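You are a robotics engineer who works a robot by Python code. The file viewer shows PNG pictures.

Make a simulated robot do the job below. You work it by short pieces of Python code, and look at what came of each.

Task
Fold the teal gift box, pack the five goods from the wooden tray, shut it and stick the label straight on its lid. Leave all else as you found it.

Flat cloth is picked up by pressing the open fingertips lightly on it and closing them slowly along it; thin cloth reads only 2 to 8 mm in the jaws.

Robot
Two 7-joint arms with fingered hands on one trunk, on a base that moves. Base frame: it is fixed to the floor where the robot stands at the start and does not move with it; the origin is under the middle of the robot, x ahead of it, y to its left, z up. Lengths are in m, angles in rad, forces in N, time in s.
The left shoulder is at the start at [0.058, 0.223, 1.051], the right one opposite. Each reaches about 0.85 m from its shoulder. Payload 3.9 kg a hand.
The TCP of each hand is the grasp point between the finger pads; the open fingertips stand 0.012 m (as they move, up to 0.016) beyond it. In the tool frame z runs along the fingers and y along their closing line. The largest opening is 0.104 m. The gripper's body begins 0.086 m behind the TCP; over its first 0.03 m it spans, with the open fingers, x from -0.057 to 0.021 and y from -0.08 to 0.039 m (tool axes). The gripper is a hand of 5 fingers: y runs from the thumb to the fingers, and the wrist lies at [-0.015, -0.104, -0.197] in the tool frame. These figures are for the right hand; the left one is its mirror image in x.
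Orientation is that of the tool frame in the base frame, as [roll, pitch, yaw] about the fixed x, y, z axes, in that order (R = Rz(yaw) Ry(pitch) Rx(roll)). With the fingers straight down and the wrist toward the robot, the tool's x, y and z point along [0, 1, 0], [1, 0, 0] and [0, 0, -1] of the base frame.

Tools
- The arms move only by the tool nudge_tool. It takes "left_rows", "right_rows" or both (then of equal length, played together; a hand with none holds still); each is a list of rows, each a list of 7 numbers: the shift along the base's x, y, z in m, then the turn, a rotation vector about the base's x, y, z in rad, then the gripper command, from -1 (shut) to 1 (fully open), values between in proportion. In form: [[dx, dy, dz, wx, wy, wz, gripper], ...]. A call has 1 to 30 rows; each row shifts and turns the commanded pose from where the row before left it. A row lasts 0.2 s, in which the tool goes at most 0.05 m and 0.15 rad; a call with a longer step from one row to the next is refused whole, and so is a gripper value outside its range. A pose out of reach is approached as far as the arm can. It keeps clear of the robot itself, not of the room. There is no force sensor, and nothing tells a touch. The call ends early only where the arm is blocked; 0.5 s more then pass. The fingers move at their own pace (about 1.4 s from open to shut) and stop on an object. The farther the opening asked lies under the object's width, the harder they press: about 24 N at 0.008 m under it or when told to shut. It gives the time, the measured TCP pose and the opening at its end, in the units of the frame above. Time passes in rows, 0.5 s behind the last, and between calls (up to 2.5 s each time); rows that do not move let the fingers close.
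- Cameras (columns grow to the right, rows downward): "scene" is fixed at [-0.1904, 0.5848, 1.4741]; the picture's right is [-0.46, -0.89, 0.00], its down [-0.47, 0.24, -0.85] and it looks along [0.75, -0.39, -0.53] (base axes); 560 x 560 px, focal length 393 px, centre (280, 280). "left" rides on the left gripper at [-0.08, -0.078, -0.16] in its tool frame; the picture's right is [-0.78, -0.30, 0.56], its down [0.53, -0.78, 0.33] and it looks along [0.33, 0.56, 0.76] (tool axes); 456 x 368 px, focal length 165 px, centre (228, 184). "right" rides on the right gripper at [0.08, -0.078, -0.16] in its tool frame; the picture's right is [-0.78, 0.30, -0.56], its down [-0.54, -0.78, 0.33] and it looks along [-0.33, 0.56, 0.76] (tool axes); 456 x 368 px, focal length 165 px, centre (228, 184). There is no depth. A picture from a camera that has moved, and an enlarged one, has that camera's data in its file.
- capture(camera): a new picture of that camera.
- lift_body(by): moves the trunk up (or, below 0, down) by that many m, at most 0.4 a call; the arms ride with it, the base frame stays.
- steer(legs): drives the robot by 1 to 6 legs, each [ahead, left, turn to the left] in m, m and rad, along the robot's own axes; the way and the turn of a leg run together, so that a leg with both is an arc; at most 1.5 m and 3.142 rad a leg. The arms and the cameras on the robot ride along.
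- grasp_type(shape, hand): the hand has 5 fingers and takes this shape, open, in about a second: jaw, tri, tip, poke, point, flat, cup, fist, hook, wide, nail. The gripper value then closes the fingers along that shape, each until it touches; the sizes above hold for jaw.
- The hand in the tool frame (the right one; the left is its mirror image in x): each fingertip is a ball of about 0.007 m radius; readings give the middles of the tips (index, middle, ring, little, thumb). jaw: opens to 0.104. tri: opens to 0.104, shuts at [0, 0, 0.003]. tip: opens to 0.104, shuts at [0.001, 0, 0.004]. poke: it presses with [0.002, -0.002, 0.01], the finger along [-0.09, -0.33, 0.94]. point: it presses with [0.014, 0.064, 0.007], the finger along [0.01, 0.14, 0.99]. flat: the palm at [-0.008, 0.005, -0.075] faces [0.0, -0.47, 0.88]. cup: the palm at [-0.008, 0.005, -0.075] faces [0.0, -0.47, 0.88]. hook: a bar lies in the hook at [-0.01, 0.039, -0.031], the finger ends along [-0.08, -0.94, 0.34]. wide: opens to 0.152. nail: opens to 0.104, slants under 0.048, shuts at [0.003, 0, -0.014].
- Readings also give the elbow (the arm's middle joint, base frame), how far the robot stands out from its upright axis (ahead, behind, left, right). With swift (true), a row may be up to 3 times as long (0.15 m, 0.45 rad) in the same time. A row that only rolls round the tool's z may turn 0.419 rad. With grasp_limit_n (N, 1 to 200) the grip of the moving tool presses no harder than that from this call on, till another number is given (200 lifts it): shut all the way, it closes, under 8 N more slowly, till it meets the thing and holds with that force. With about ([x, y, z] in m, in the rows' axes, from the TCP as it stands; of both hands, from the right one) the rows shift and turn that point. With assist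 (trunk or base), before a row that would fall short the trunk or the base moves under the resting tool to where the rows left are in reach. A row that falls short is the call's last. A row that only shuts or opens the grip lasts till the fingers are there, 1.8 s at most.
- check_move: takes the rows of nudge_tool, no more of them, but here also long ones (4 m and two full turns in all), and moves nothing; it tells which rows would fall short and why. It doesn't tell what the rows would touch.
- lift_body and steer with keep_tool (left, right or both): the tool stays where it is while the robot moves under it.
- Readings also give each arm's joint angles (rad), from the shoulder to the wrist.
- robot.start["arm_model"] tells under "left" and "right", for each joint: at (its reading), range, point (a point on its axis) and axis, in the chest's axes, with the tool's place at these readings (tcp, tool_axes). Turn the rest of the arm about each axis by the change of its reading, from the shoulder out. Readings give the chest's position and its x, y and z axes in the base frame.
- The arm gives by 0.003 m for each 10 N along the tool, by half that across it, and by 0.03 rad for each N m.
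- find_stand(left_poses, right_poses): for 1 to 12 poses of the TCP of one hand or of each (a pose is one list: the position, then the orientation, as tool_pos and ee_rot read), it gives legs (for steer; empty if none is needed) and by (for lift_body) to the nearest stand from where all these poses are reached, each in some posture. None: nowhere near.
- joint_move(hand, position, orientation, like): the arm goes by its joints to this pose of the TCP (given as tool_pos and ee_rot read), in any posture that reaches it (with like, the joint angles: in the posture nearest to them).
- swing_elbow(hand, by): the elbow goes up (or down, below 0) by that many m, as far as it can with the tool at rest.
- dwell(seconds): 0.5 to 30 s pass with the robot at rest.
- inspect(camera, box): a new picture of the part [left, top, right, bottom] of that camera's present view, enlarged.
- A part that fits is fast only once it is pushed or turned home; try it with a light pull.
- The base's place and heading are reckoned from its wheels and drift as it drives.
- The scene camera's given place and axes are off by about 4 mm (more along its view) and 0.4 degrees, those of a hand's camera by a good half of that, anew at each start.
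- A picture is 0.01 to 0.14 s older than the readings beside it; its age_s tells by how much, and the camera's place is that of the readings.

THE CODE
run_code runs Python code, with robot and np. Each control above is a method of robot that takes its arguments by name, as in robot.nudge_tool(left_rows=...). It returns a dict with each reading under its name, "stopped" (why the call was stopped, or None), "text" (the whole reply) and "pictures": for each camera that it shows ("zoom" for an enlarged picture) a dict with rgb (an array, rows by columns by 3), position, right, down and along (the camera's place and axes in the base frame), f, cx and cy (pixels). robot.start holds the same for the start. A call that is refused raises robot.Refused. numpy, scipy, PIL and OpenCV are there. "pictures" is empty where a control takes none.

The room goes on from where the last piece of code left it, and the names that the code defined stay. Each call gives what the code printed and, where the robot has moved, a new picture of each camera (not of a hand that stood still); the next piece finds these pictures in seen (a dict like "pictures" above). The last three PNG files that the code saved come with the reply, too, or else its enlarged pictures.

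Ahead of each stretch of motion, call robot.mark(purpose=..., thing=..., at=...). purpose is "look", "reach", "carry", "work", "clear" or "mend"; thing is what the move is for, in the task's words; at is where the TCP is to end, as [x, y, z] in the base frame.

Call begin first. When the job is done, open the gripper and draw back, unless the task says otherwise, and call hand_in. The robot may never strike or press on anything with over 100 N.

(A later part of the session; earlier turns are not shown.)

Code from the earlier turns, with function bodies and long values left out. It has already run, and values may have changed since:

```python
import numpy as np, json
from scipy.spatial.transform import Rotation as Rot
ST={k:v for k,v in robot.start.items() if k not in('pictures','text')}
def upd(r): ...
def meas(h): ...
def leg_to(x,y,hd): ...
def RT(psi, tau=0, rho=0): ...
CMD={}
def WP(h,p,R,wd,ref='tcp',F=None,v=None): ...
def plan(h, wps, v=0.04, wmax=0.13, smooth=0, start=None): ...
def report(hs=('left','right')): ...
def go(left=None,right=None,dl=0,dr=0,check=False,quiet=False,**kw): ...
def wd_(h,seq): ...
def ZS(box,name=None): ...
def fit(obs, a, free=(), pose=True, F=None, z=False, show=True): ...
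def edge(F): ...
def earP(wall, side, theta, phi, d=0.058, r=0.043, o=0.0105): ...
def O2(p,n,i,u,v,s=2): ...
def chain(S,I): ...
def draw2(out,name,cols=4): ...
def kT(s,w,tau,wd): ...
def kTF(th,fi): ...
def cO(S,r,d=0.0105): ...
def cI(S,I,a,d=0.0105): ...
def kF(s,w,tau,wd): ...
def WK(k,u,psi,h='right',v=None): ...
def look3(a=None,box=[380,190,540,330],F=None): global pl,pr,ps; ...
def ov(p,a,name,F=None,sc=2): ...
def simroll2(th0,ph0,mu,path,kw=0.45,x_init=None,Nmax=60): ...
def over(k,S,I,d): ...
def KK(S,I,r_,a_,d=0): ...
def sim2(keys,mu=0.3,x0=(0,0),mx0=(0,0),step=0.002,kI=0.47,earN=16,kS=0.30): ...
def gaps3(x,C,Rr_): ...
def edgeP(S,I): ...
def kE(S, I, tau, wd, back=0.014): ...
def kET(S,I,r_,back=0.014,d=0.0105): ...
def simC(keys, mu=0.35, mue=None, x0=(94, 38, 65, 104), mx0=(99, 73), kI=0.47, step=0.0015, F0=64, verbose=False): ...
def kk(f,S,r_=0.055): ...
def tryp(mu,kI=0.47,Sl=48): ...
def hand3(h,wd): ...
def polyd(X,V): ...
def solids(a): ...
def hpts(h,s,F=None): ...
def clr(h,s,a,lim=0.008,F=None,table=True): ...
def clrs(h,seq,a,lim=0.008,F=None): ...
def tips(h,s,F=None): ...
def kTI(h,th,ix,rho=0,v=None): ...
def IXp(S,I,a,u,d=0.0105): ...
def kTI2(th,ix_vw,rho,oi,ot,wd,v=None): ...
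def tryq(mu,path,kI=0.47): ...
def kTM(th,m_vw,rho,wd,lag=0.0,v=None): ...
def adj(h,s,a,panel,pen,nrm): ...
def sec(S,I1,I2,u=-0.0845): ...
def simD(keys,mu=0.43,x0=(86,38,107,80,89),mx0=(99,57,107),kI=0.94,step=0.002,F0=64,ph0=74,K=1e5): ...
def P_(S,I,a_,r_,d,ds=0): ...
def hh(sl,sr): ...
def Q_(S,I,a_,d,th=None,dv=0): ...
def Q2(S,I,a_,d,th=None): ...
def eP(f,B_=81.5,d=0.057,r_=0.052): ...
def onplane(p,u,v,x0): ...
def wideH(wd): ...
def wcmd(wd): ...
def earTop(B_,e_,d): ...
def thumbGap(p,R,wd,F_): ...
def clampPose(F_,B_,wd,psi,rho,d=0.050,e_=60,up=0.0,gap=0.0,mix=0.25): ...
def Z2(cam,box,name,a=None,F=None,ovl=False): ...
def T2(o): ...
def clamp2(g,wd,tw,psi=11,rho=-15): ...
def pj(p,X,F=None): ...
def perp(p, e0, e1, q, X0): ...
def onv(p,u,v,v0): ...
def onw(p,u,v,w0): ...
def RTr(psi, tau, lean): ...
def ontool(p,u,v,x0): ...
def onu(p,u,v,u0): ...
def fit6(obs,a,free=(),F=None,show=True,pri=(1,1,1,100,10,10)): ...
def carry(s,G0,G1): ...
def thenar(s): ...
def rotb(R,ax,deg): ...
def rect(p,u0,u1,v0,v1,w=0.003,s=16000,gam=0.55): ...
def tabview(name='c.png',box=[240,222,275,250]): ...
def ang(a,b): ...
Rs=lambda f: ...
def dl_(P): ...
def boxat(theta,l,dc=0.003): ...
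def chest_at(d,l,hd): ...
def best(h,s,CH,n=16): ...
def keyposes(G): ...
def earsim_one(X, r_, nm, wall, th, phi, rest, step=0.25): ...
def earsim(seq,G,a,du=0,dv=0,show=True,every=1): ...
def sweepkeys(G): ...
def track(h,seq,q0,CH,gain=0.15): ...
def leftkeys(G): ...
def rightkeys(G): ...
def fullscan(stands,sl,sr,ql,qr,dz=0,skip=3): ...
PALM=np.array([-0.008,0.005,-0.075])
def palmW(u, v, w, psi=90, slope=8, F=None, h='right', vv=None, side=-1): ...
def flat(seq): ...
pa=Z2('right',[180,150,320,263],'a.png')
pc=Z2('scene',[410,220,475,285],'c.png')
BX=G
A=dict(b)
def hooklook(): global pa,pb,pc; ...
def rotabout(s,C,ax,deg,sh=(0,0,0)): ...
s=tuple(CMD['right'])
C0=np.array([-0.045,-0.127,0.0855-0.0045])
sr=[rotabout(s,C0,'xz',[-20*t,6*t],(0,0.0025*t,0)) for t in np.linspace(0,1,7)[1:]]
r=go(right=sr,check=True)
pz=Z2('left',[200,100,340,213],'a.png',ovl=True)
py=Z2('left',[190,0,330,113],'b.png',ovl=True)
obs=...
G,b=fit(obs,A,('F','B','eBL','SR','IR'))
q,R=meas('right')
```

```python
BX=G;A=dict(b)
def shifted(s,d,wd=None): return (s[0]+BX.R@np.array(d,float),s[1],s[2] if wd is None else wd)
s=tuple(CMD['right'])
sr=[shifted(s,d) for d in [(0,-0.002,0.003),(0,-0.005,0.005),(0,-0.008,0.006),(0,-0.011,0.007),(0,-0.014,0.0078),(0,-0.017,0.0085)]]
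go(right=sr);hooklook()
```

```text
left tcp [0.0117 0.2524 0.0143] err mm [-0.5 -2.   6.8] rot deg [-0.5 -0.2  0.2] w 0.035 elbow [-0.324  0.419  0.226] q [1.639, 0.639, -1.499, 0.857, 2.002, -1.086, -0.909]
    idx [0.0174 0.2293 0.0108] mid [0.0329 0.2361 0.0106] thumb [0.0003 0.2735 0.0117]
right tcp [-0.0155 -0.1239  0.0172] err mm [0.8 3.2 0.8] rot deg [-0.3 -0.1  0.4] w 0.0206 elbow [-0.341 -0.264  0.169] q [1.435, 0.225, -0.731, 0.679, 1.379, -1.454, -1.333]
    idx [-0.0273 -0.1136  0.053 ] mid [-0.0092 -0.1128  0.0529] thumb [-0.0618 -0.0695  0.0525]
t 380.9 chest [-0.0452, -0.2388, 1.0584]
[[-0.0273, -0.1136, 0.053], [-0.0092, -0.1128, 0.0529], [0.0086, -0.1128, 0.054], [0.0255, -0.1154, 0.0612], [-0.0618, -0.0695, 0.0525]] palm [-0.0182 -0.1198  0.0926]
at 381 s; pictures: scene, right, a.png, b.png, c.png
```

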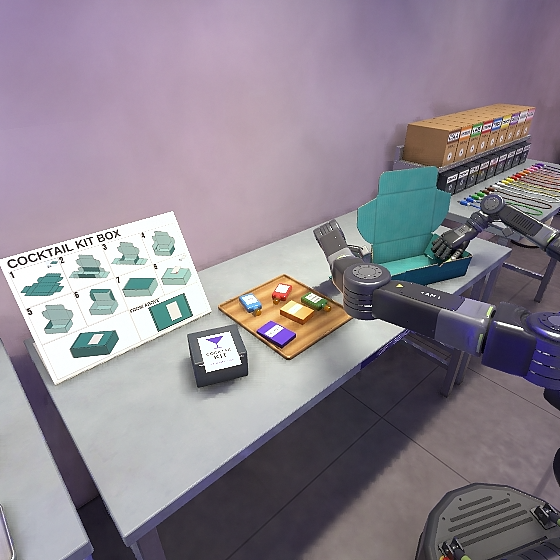

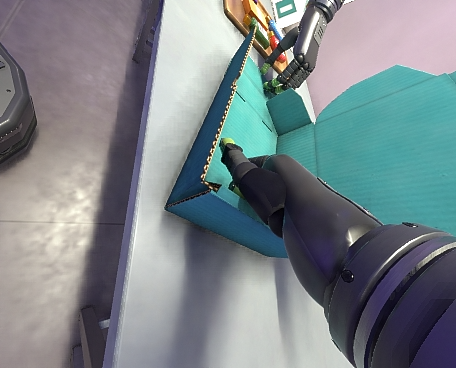

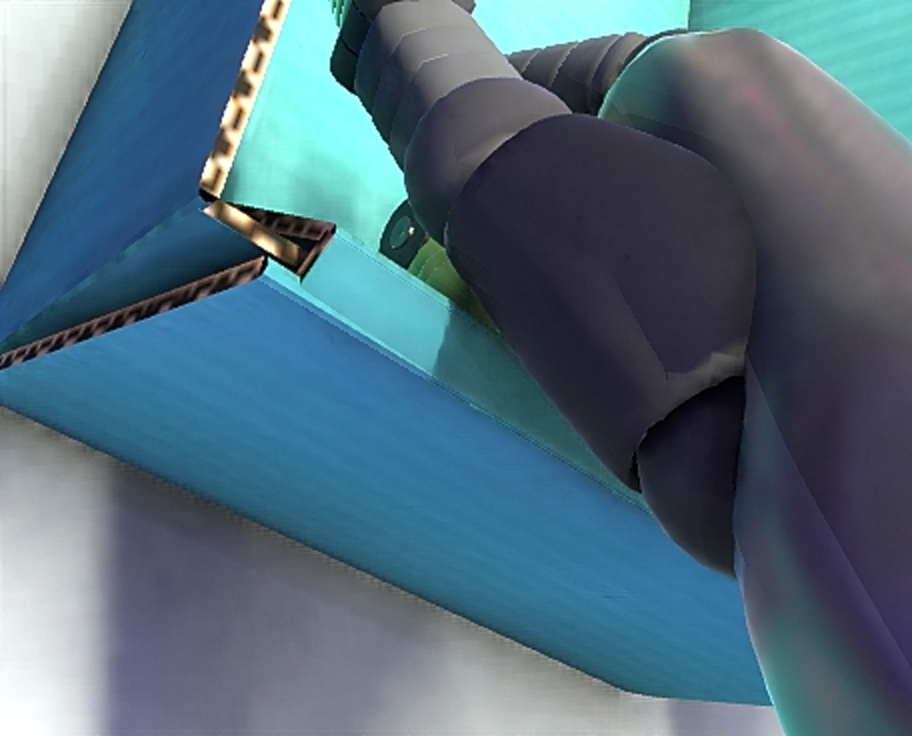

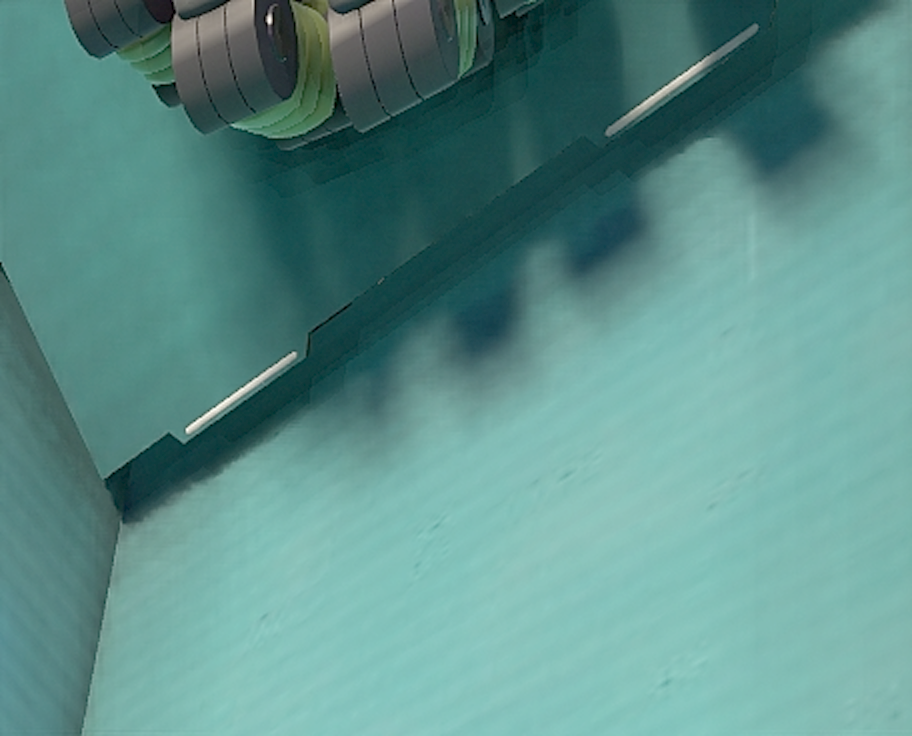

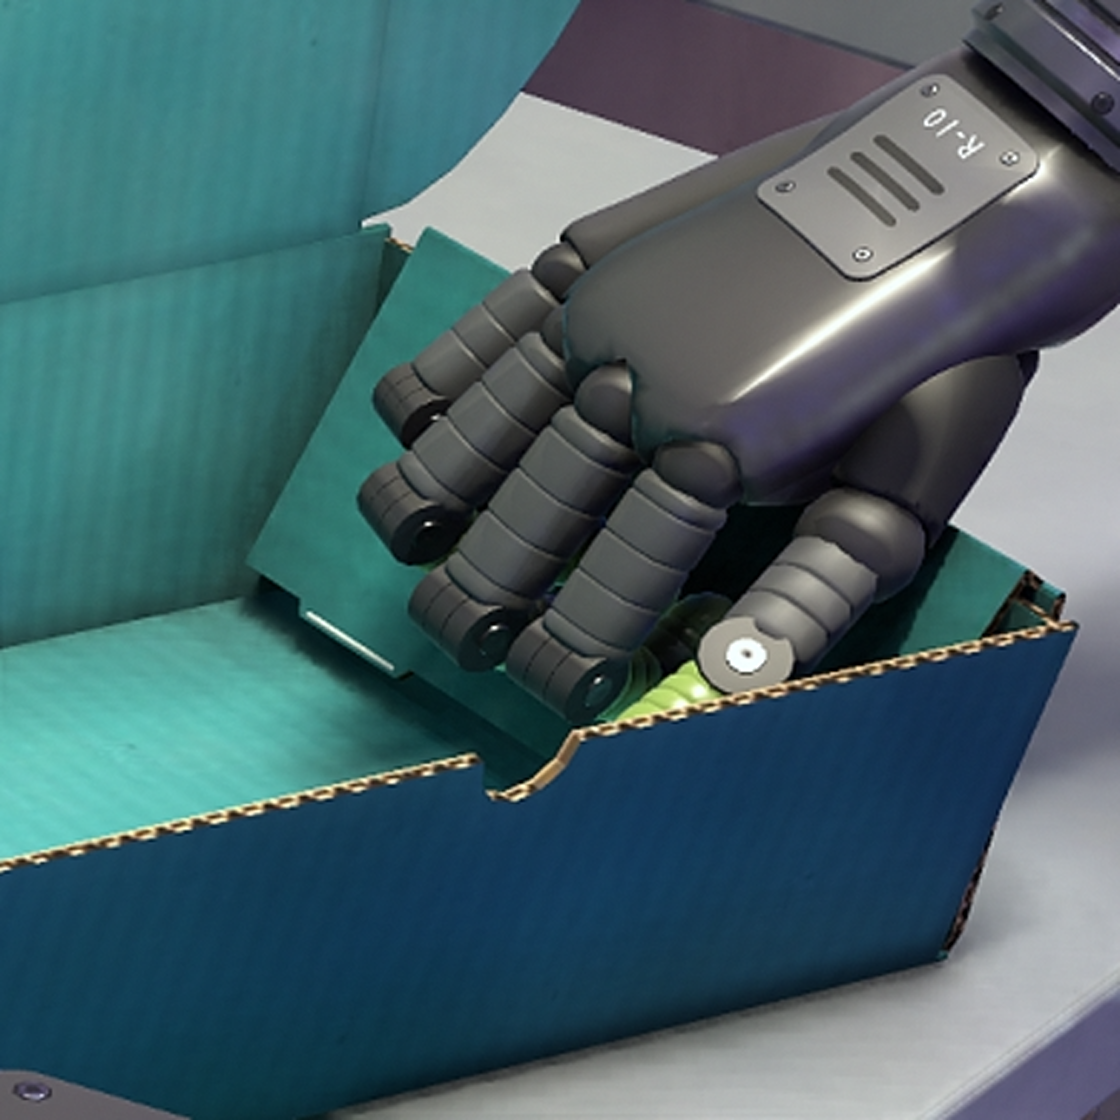

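```python
def linktilt(p,a,b):
    A_,B_=onu(p,*a,-0.080),onu(p,*b,-0.080);return np.round(A_,4),np.round(B_,4),round(np.degrees(np.arctan2(B_[2]-A_[2],B_[1]-A_[1])),1),round(np.linalg.norm(B_-A_),4)
print(linktilt(pa,(302,276),(335,227)))
s=tuple(CMD['right'])
sr=[shifted(s,(0,0.001*t,-0.013*t)) for t in np.linspace(0,1,5)[1:]]
go(right=sr);hooklook()
```

```text
(array([-0.08  , -0.1455,  0.0861]), array([-0.08  , -0.1409,  0.0893]), np.float64(35.0), np.float64(0.0056))
left tcp [0.0106 0.2534 0.0127] err mm [-1.6 -1.   5.2] rot deg [-0.3 -0.2  0.1] w 0.0353 elbow [-0.323  0.421  0.226] q [1.639, 0.635, -1.499, 0.85, 2.002, -1.087, -0.915]
    idx [0.0163 0.2303 0.0091] mid [0.0318 0.2371 0.0089] thumb [-0.0008  0.2745  0.0102]
right tcp [-0.0172 -0.1233  0.0122] err mm [-0.9  2.7  8.8] rot deg [-0.5  0.2  0.1] w 0.0201 elbow [-0.342 -0.262  0.169] q [1.431, 0.218, -0.731, 0.665, 1.374, -1.449, -1.335]
    idx [-0.0287 -0.1129  0.048 ] mid [-0.0108 -0.1136  0.0472] thumb [-0.0649 -0.0691  0.0476]
t 382.2 chest [-0.0477, -0.2364, 1.0586]
[[-0.0287, -0.1129, 0.048], [-0.0108, -0.1136, 0.0472], [0.0057, -0.1137, 0.049], [0.0241, -0.1149, 0.056], [-0.0649, -0.0691, 0.0476]] palm [-0.0194 -0.119   0.0876]
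at 382 s; pictures: scene, right, a.png, b.png, c.png
```

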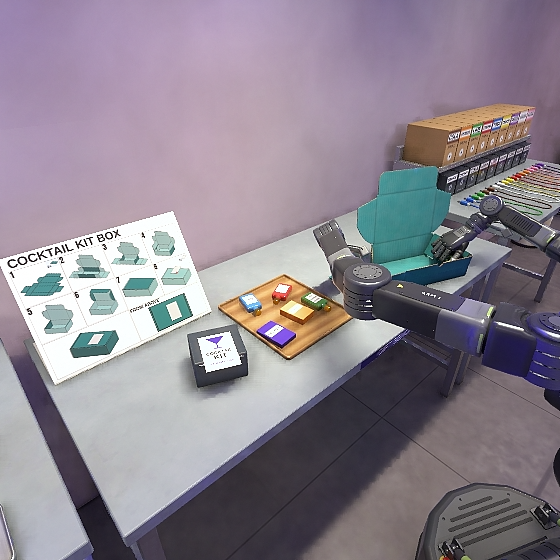

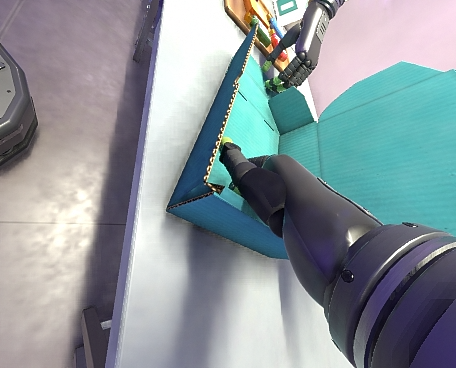

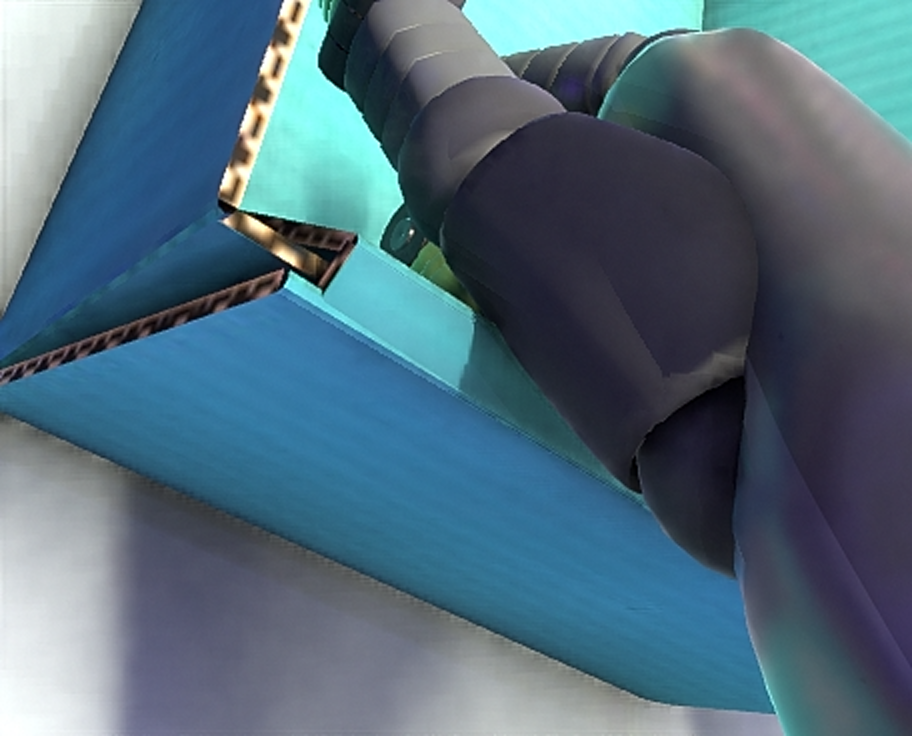

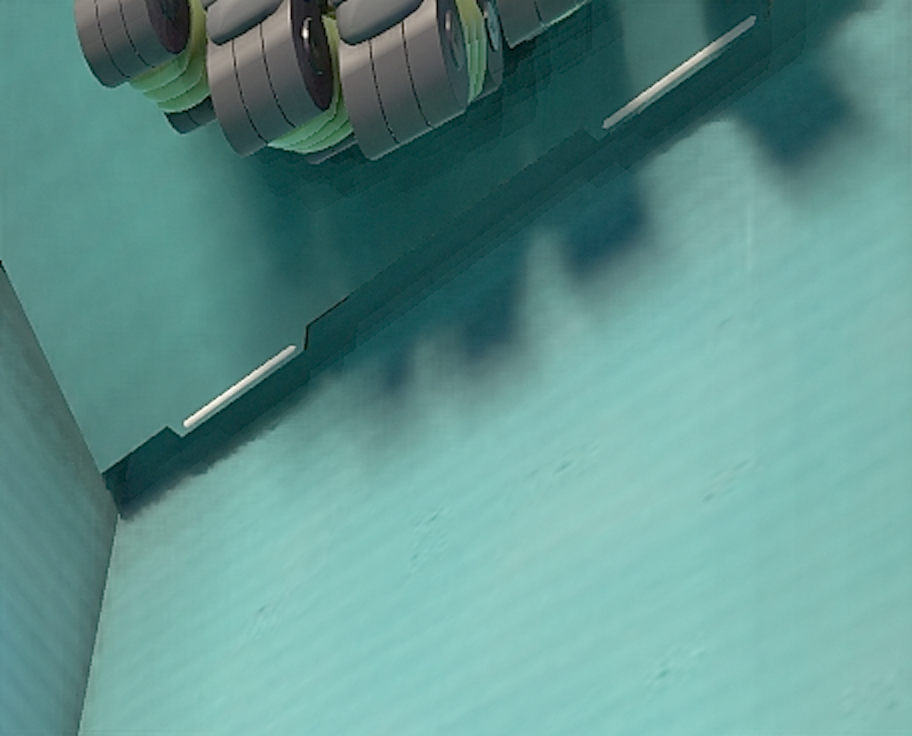

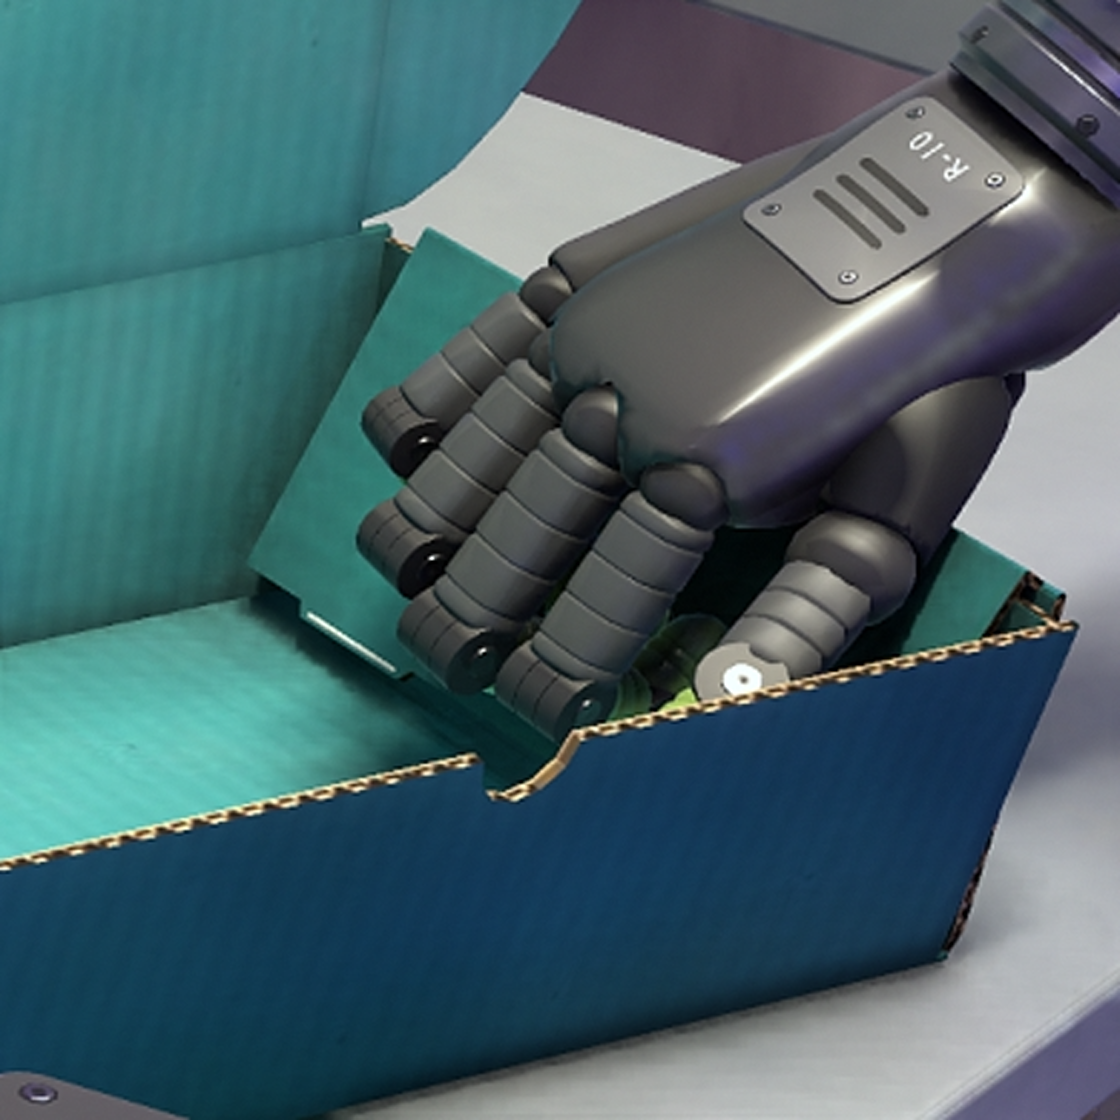

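```python
s=tuple(CMD['right'])
sr=[(s[0],s[1],w) for w in (0.04,0.028,0.016,0.004,0.0,0.0)]
go(right=sr,grasp_limit_n=200);hooklook();print(ST['right_fingertips'])
```

```text
left tcp [0.011  0.2526 0.013 ] err mm [-1.2 -1.9  5.5] rot deg [-0.3 -0.2  0.1] w 0.0334 elbow [-0.323  0.421  0.226] q [1.637, 0.637, -1.499, 0.852, 2.004, -1.086, -0.915]
    idx [0.0163 0.2299 0.0096] mid [0.0324 0.2364 0.0103] thumb [0.0017 0.2691 0.0109]
right tcp [-0.0172 -0.1241  0.0095] err mm [-0.9  1.9  6.1] rot deg [-0.7  0.3  0.1] w 0.0109 elbow [-0.342 -0.261  0.168] q [1.426, 0.22, -0.733, 0.674, 1.372, -1.447, -1.333]
    idx [-0.0318 -0.1178  0.0575] mid [-0.0132 -0.1188  0.0581] thumb [-0.066  -0.0699  0.044 ]
t 384.2 chest [-0.0474, -0.2365, 1.0584]
[[-0.0318, -0.1178, 0.0575], [-0.0132, -0.1188, 0.0581], [0.0036, -0.1199, 0.0585], [0.0216, -0.1214, 0.0585], [-0.066, -0.0699, 0.044]] palm [-0.0193 -0.1194  0.0849]
[[0.0083, 0.0051, -0.0496], [-0.0102, 0.0061, -0.0476], [-0.0269, 0.0069, -0.0456], [-0.0448, 0.0073, -0.0431], [0.0491, 0.0488, -0.0414]]
at 384 s; pictures: scene, right, a.png, b.png, c.png
```

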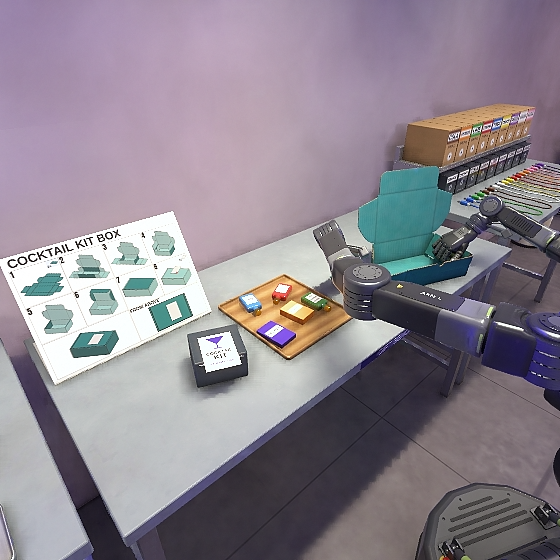

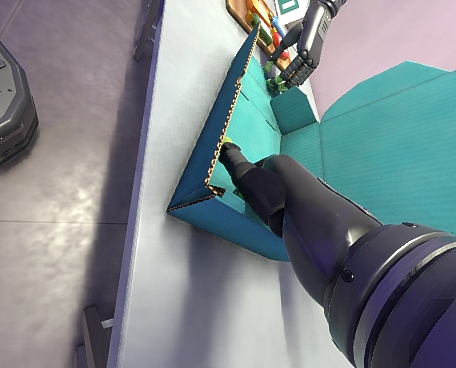

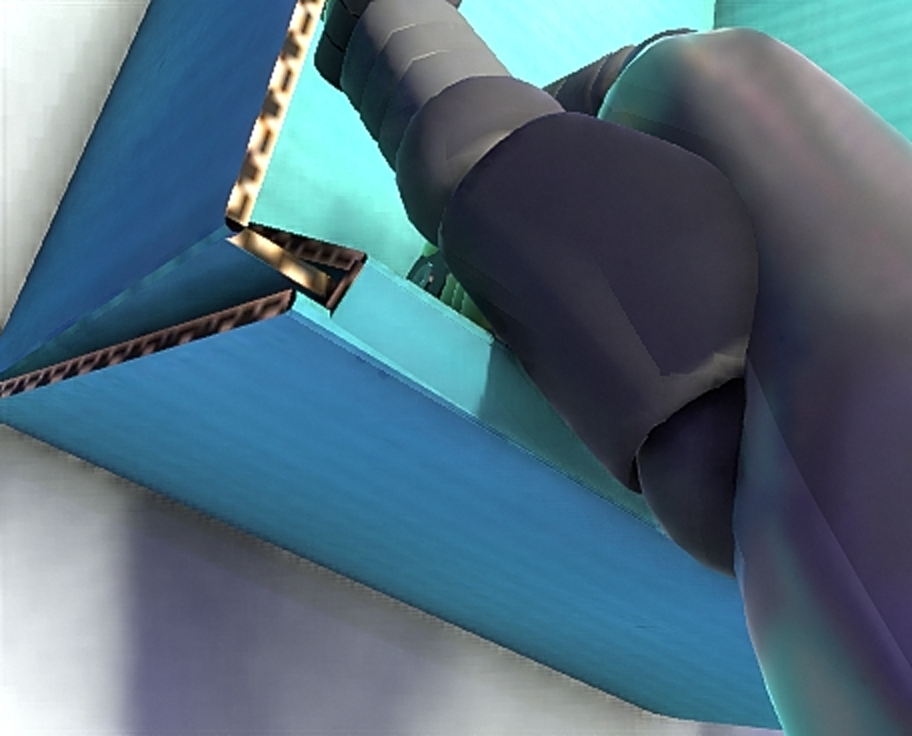

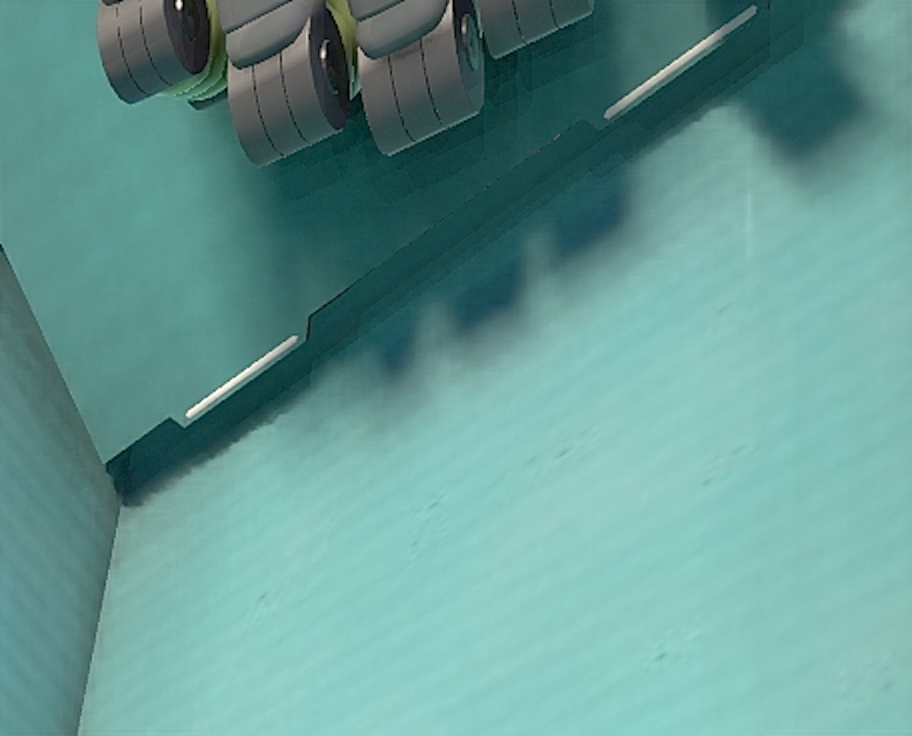

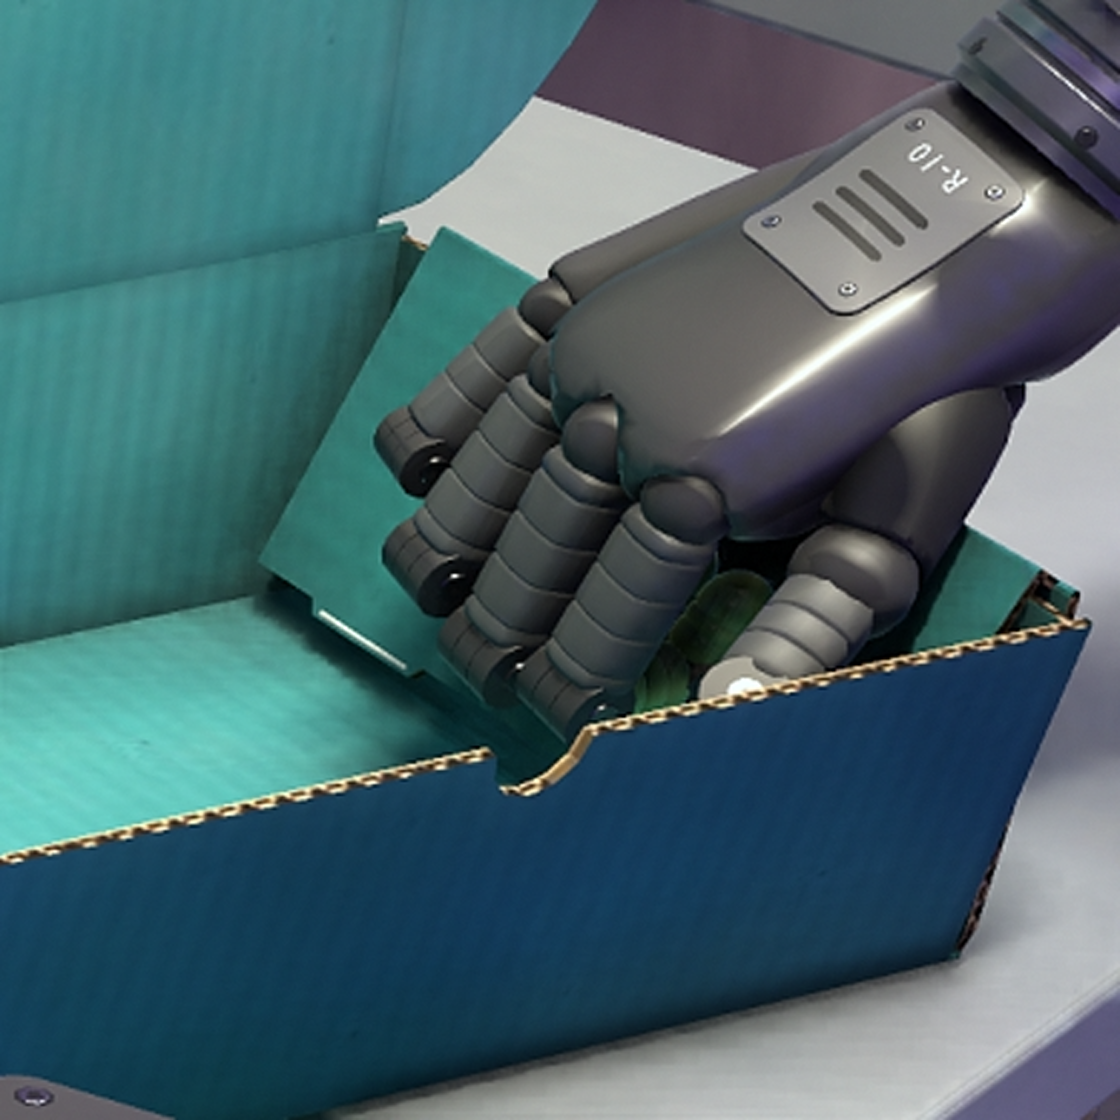

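```python
pz=Z2('left',[190,90,350,270],'a.png')
py=Z2('left',[190,0,330,113],'b.png')
print(pz['rgb'].shape)
```

```text
(368, 456, 3)
at 384 s; pictures: a.png, b.png
```

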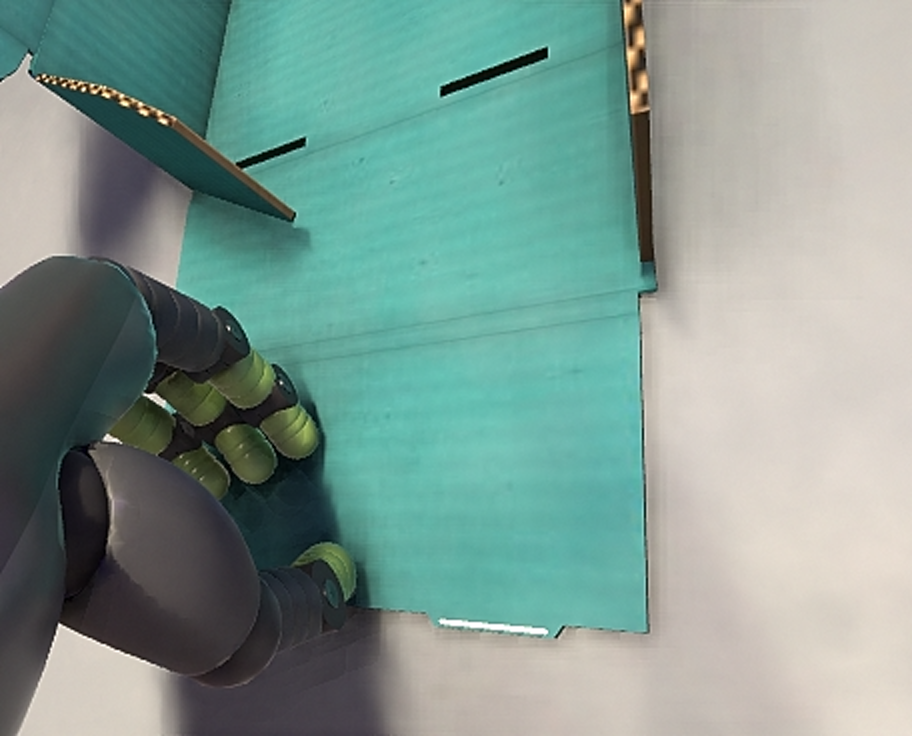

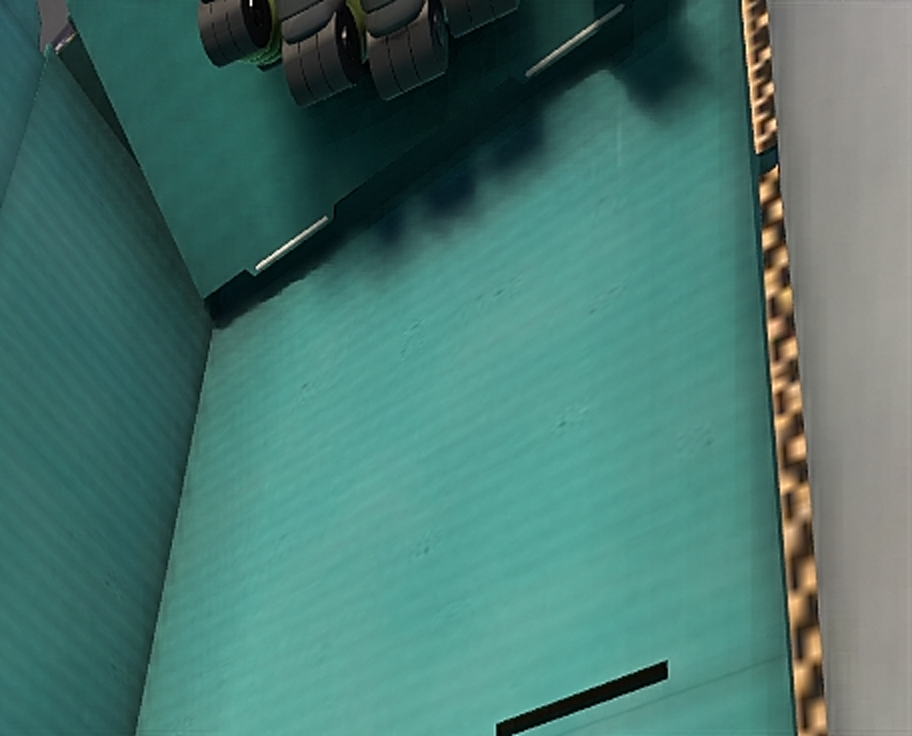

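```python
obs=[O2(pz,'slotL0','c',494,72),O2(pz,'IL',1,648,632),O2(pz,'SL',1,656,289),O2(pz,'eFL',2,634,112),O2(pz,'eBL',1,293,218),O2(py,'IR',2,204,297),
     O2(pc,'IR',2,260,559),O2(pc,'F',3,1085,622),O2(pc,'SR',1,1074,591),O2(pc,'base',0,955,953),O2(pc,'B',3,403,226),O2(pa,'SR',1,293,293),O2(pa,'F',3,240,224)]
G,b=fit(obs,A,('F','B','eBL','SR','IR'));BX=G;A=dict(b)
q,R=meas('right');print(np.round(G.b(q+np.array(ST['right_fingertips'])@R.T),4).tolist(),'palm',np.round(G.b(q+R@PALM),4))
Rb=BX.R.T@CMD['right'][1];print(np.round(Rb,2),np.round(BX.b(CMD['right'][0]),4));print(edge(BX))
HK=np.array([-0.001,0.038,-0.011])
W=[WP('right',[-0.012,-0.092,0.07],RT(82,-22),0.08,ref=[-0.001,0.028,-0.016]),WP('right',[-0.015,-0.100,0.096],RT(82,-35),0.104,ref=HK)]
sr=plan('right',W,v=0.01,wmax=0.08);wd_('right',sr);go(right=sr,check=True)
for k in ([-0.096,0.080,-0.165,0.040],):
    print(kTF(k[2:],k[:2]))
```

```text
shift [ 0.0011 -0.0143 -0.    ] turn -0.39 heading -5.94 {'F': np.float64(84.4), 'B': np.float64(82.6), 'eBL': np.float64(56.7), 'SR': np.float64(88.1), 'IR': np.float64(156.4)} res mm [ 0.4  0.2 -1.3 -2.2 -0.6 -2.6  0.2  0.4  1.9  1.1  1.7 -1.2 -1.3 -0.  -2.5 -2.9 -0.5 -1.6 -0.7 -2.2 -1.6 -1.8 -3.9 -1.  -2.7 -2.2]
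[[-0.0322, -0.1036, 0.0575], [-0.0136, -0.1046, 0.0581], [0.0032, -0.1055, 0.0585], [0.0212, -0.1069, 0.0585], [-0.0668, -0.056, 0.044]] palm [-0.0197 -0.1052  0.0849]
[[-0.98  0.1   0.15]
 [ 0.11  0.99  0.01]
 [-0.14  0.02 -0.99]] [-0.0167 -0.1118  0.0034]
(np.float64(-0.15685549195747406), np.float64(-0.36958208018241057))
right wrist dist [0.614 0.617 0.622 0.627 0.633 0.64  0.644 0.646 0.647 0.65  0.652]
11 rows: right hand would fall short: row 6, 7, 9, 11 (row 6: the arm is stretched; short by 0.01 m and 0.07 rad; the last pose is in reach with the trunk moved by -0.1 m; with assist the robot looks for a place from which the rows are in reach)
right fingertips at the last pose, as now bent (base frame): [[0.575, -0.466, 0.948], [0.593, -0.47, 0.946], [0.609, -0.475, 0.944], [0.627, -0.48, 0.943], [0.543, -0.425, 0.916]]
[np.float64(-0.13132125608834724), np.float64(0.06241361522147848), np.float64(30.1013045655997), np.float64(0.06575587752636165)]
at 384 s; pictures: scene
```

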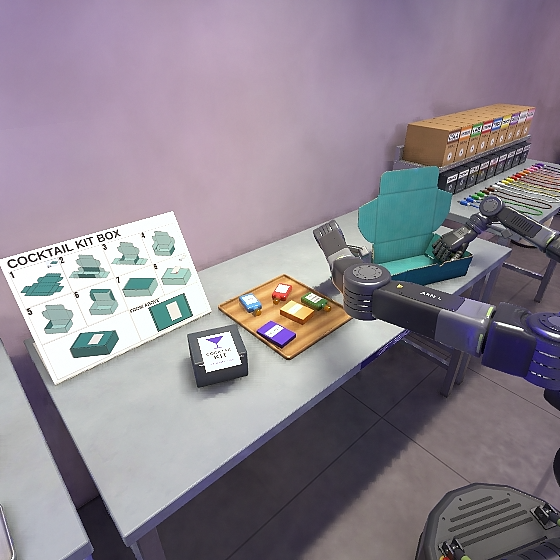

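```python
print('robot d,l',dl_(np.r_[ST['robot x, y, heading'][:2],0.8]),'origin',dl_(BX.O))
kk=kTF([-0.16,0.043],[-0.098,0.088])
Rk=[WP('right',[-0.015,-0.100,0.096],RTr(88,-35,10),0.104,ref=HK),WP('right',[-0.02,kk[0],kk[1]],RTr(90,kk[2],10),kk[3]),WP('right',[-0.034,-0.127,0.02],RTr(100,0,20),0.01)]
Lk=[tuple(CMD['left'])+(None,),WP('left',[-0.05,0.1,0.14],RT(-30,20),0.02),WP('left',[-0.11,-0.06,0.053],RT(-4,38,0),0.012),WP('left',[-0.05,0.1,0.14],RT(-60,20),0.02),WP('left',earP(1,1,84,57,0.064,0.047,0.001),RT(-108,10,16),0.01),WP('left',[0.0,0.0,0.14],RT(-90,20),0.02),palmW(0.035,-0.124,0.085,-85,0,h='left',side=-1)]
sr=[tuple(CMD['right'])]*4+plan('right',Rk,v=0.04,wmax=0.2);sl=[tuple(CMD['left'])]*4+plan('left',Lk[1:],v=0.05,wmax=0.2)
fullscan([(-0.435,-0.02,0),(-0.435,-0.06,0),(-0.435,-0.06,-8),(-0.435,0.02,-5),(-0.44,-0.10,-5)],sl,sr,ST['left_joint angles'],ST['right_joint angles'])
ps=ZS([400,440,560,560],'a.png')
```

```text
robot d,l (np.float64(-0.474521393852446), np.float64(0.10175594175717625)) origin (np.float64(0.1471287818385794), np.float64(-0.18972185148046453))
-0.435 -0.02 0 0 ['l e1.7 m0.09@29 j3 dq0.50 elb0.04', 'r e0.2 m0.52@10 j5 dq0.18 elb0.11']
-0.435 -0.06 0 0 ['l e0.2 m0.26@13 j3 dq0.50 elb0.04', 'r e0.3 m0.53@10 j5 dq0.19 elb0.10']
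-0.435 -0.06 -8 0 ['l e0.3 m0.15@10 j3 dq0.51 elb0.03', 'r e0.2 m0.54@11 j5 dq0.17 elb0.10']
-0.435 0.02 -5 0 ['l e7.9 m0.16@29 j1 dq0.50 elb0.05', 'r e0.2 m0.52@10 j5 dq0.17 elb0.12']
-0.44 -0.1 -5 0 ['l e0.3 m0.13@12 j3 dq0.54 elb0.03', 'r e0.2 m0.54@10 j5 dq0.19 elb0.10']
at 384 s; pictures: a.png
```

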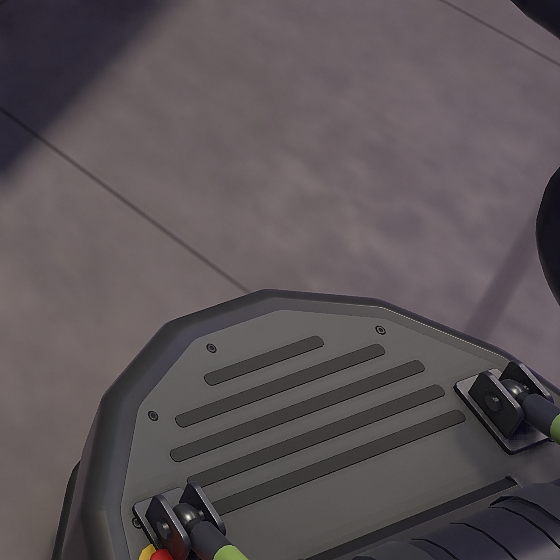

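```python
_,b_=chest_at(-0.44,-0.06,0);lg=leg_to(*b_);print(b_,lg)
before={h:meas(h) for h in('left','right')};keep={h:list(CMD[h]) for h in CMD}
robot.mark(purpose='mend',thing='right wall of the teal gift box (nearer stand)',at=[float(x) for x in meas('right')[0]])
r=upd(robot.steer(legs=[lg],keep_tool='both'));print(r.get('stopped'),ST['robot x, y, heading'])
for h in before: print(h,np.round((meas(h)[0]-before[h][0])*1e3,1))
report()
pz=Z2('left',[190,90,350,270],'a.png',ovl=True)
pa=Z2('right',[150,130,330,275],'b.png',ovl=True)
pc=Z2('scene',[350,160,490,300],'c.png',ovl=True)
```

```text
(np.float64(0.010415322796661462), np.float64(-0.3844627775163836), np.float64(0.0)) [0.08672324153167187, -0.14110492303939315, 0.181]
None [0.0082, -0.3793, 0.004]
left [-0.5  2.2  1.2]
right [ 1.1  3.3 -2.6]
left tcp [0.0073 0.2691 0.0142] err mm [-1.9  0.3  6.7] rot deg [-0.3 -0.1  0.4] w 0.034 elbow [-0.335  0.383  0.219] q [1.609, 0.737, -1.449, 0.953, 2.035, -1.196, -1.077]
    idx [0.0151 0.2442 0.01  ] mid [0.029  0.2532 0.0115] thumb [-0.0037  0.2864  0.0125]
right tcp [-0.0168 -0.1065  0.0069] err mm [-0.2  5.3  3.5] rot deg [-0.5  0.   0.6] w 0.0022 elbow [-0.251 -0.405  0.097] q [1.138, 0.475, -0.764, 1.52, 1.269, -1.368, -0.688]
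    idx [-0.0341 -0.1052  0.0686] mid [-0.0154 -0.1061  0.0684] thumb [-0.0664 -0.0539  0.0422]
t 389.0 chest [0.0273, -0.3808, 1.0586]
at 389 s; pictures: scene, right, a.png, b.png, c.png
```

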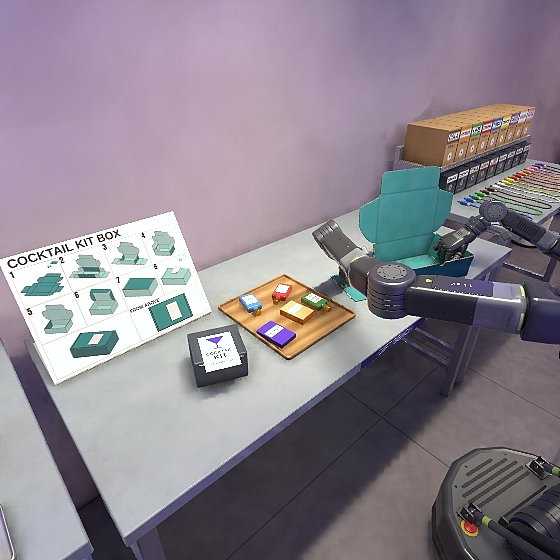

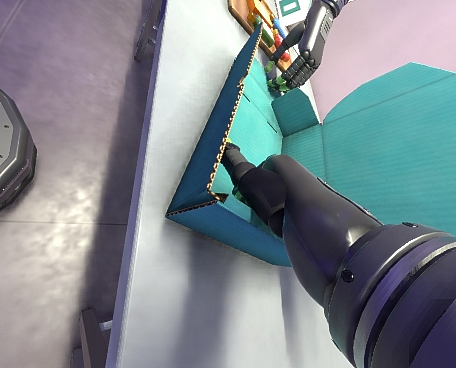

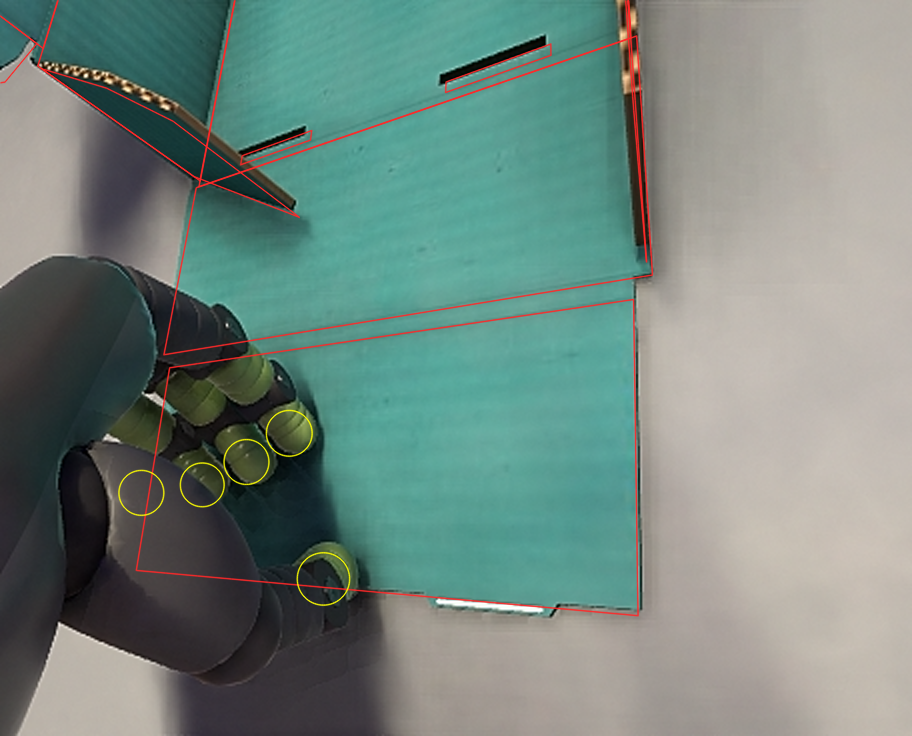

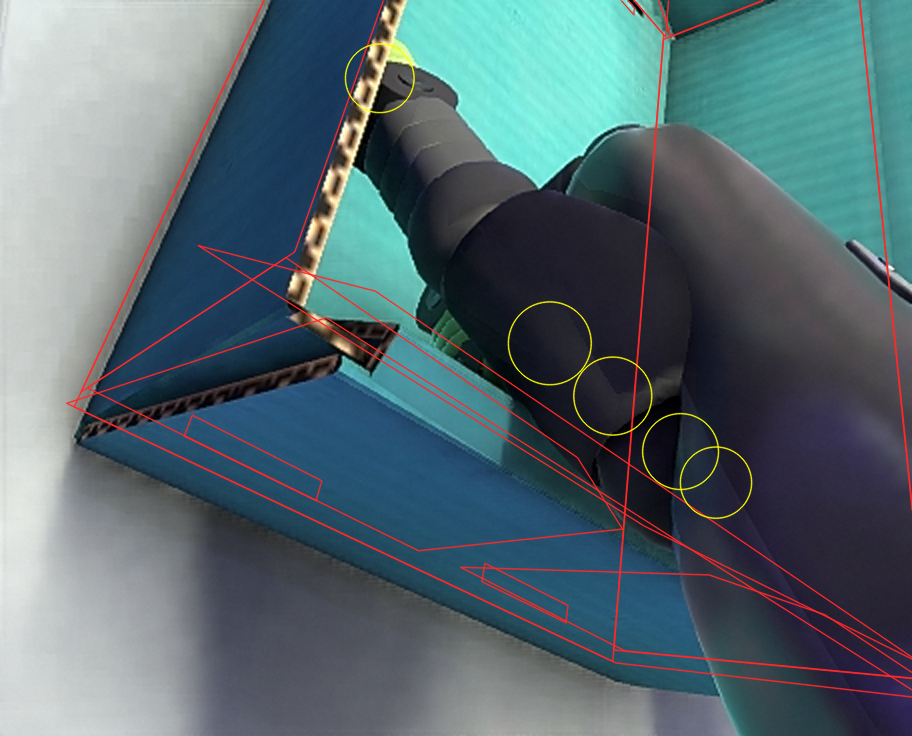

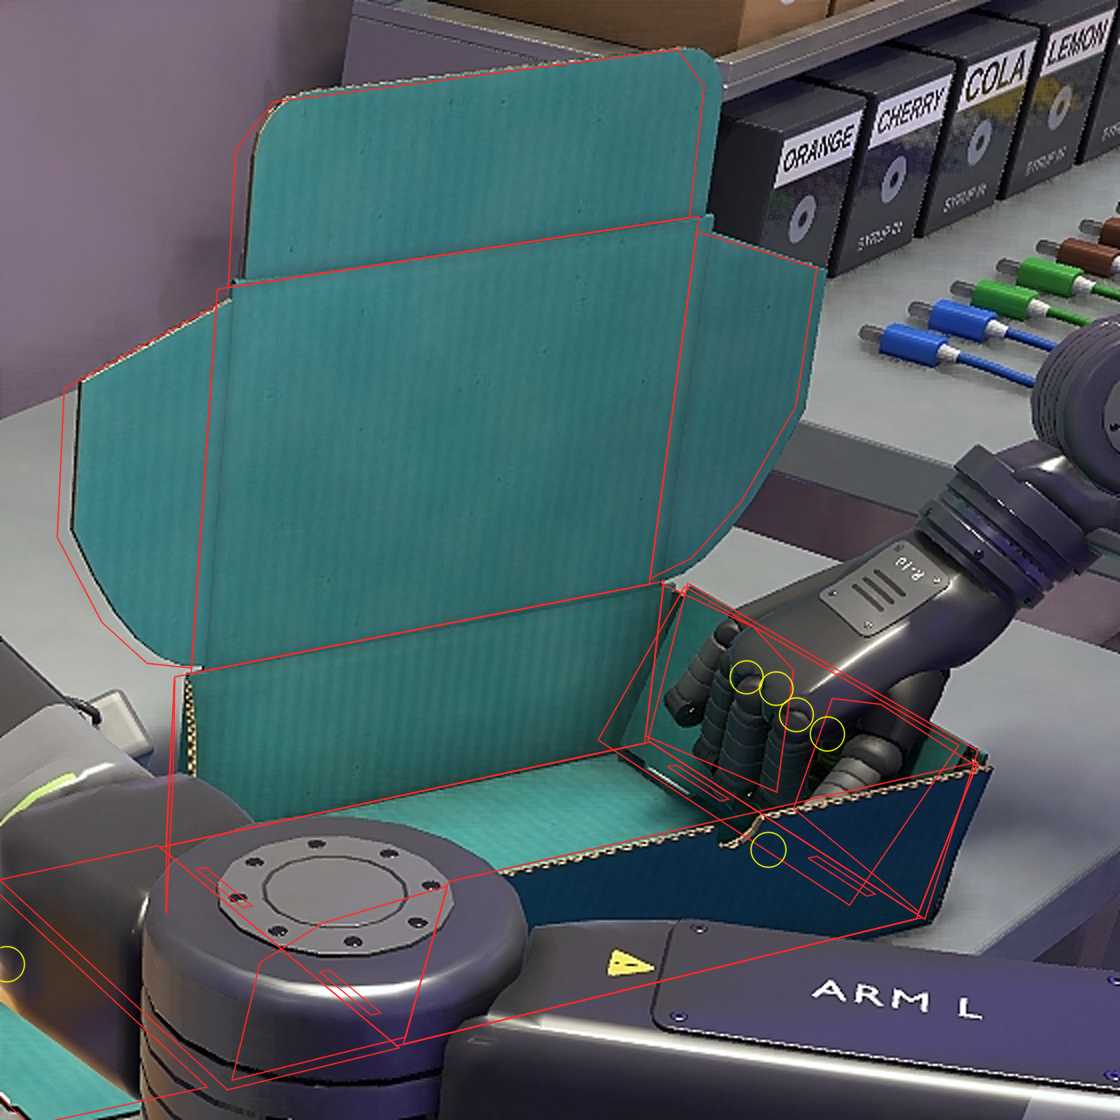

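```python
oh=[O2(pz,'slotL0','c',492,60),O2(pz,'IL',1,639,608),O2(pz,'SL',1,651,275),O2(pz,'eFL',2,625,92),O2(pz,'eBL',1,294,207),O2(pa,'SR',1,340,360),O2(pa,'F',3,303,305),O2(pa,'SR',0,84,437)]
os_=[O2(pc,'IR',2,618,746),O2(pc,'F',3,990,768),O2(pc,'base',0,929,917),O2(pc,'B',3,669,586),O2(pc,'lid',2,236,282),O2(pc,'lid',3,712,215),O2(pc,'fL',4,82,382),O2(pc,'fR',4,826,271),O2(pc,'B',2,188,675)]
Gh,bh=fit(oh,A,('F','eBL','SR'));Gs,bs=fit(os_,dict(A,F=bh['F']),('B','lid','IR'))
```

```text
shift [ 0.0029 -0.0024 -0.    ] turn 0.61 heading -5.33 {'F': np.float64(84.2), 'eBL': np.float64(57.5), 'SR': np.float64(87.9)} res mm [-0.4  1.2 -0.3 -1.8 -0.8 -2.9  0.7  0.8  1.5  0.8  0.7  0.2  1.2 -1.3 -0.7 -1.3]
shift [-0.0017 -0.0043 -0.    ] turn -0.06 heading -6.01 {'B': np.float64(82.3), 'lid': np.float64(2.4), 'IR': np.float64(161.7)} res mm [ 0.3 -1.3 -0.2 -2.5  1.6  0.1  2.  -2.4 -2.1  2.9  0.1  0.6 -2.   2.6  1.5 -1.2 -1.3  0.4]
at 389 s; pictures: none, as the robot has not moved
```

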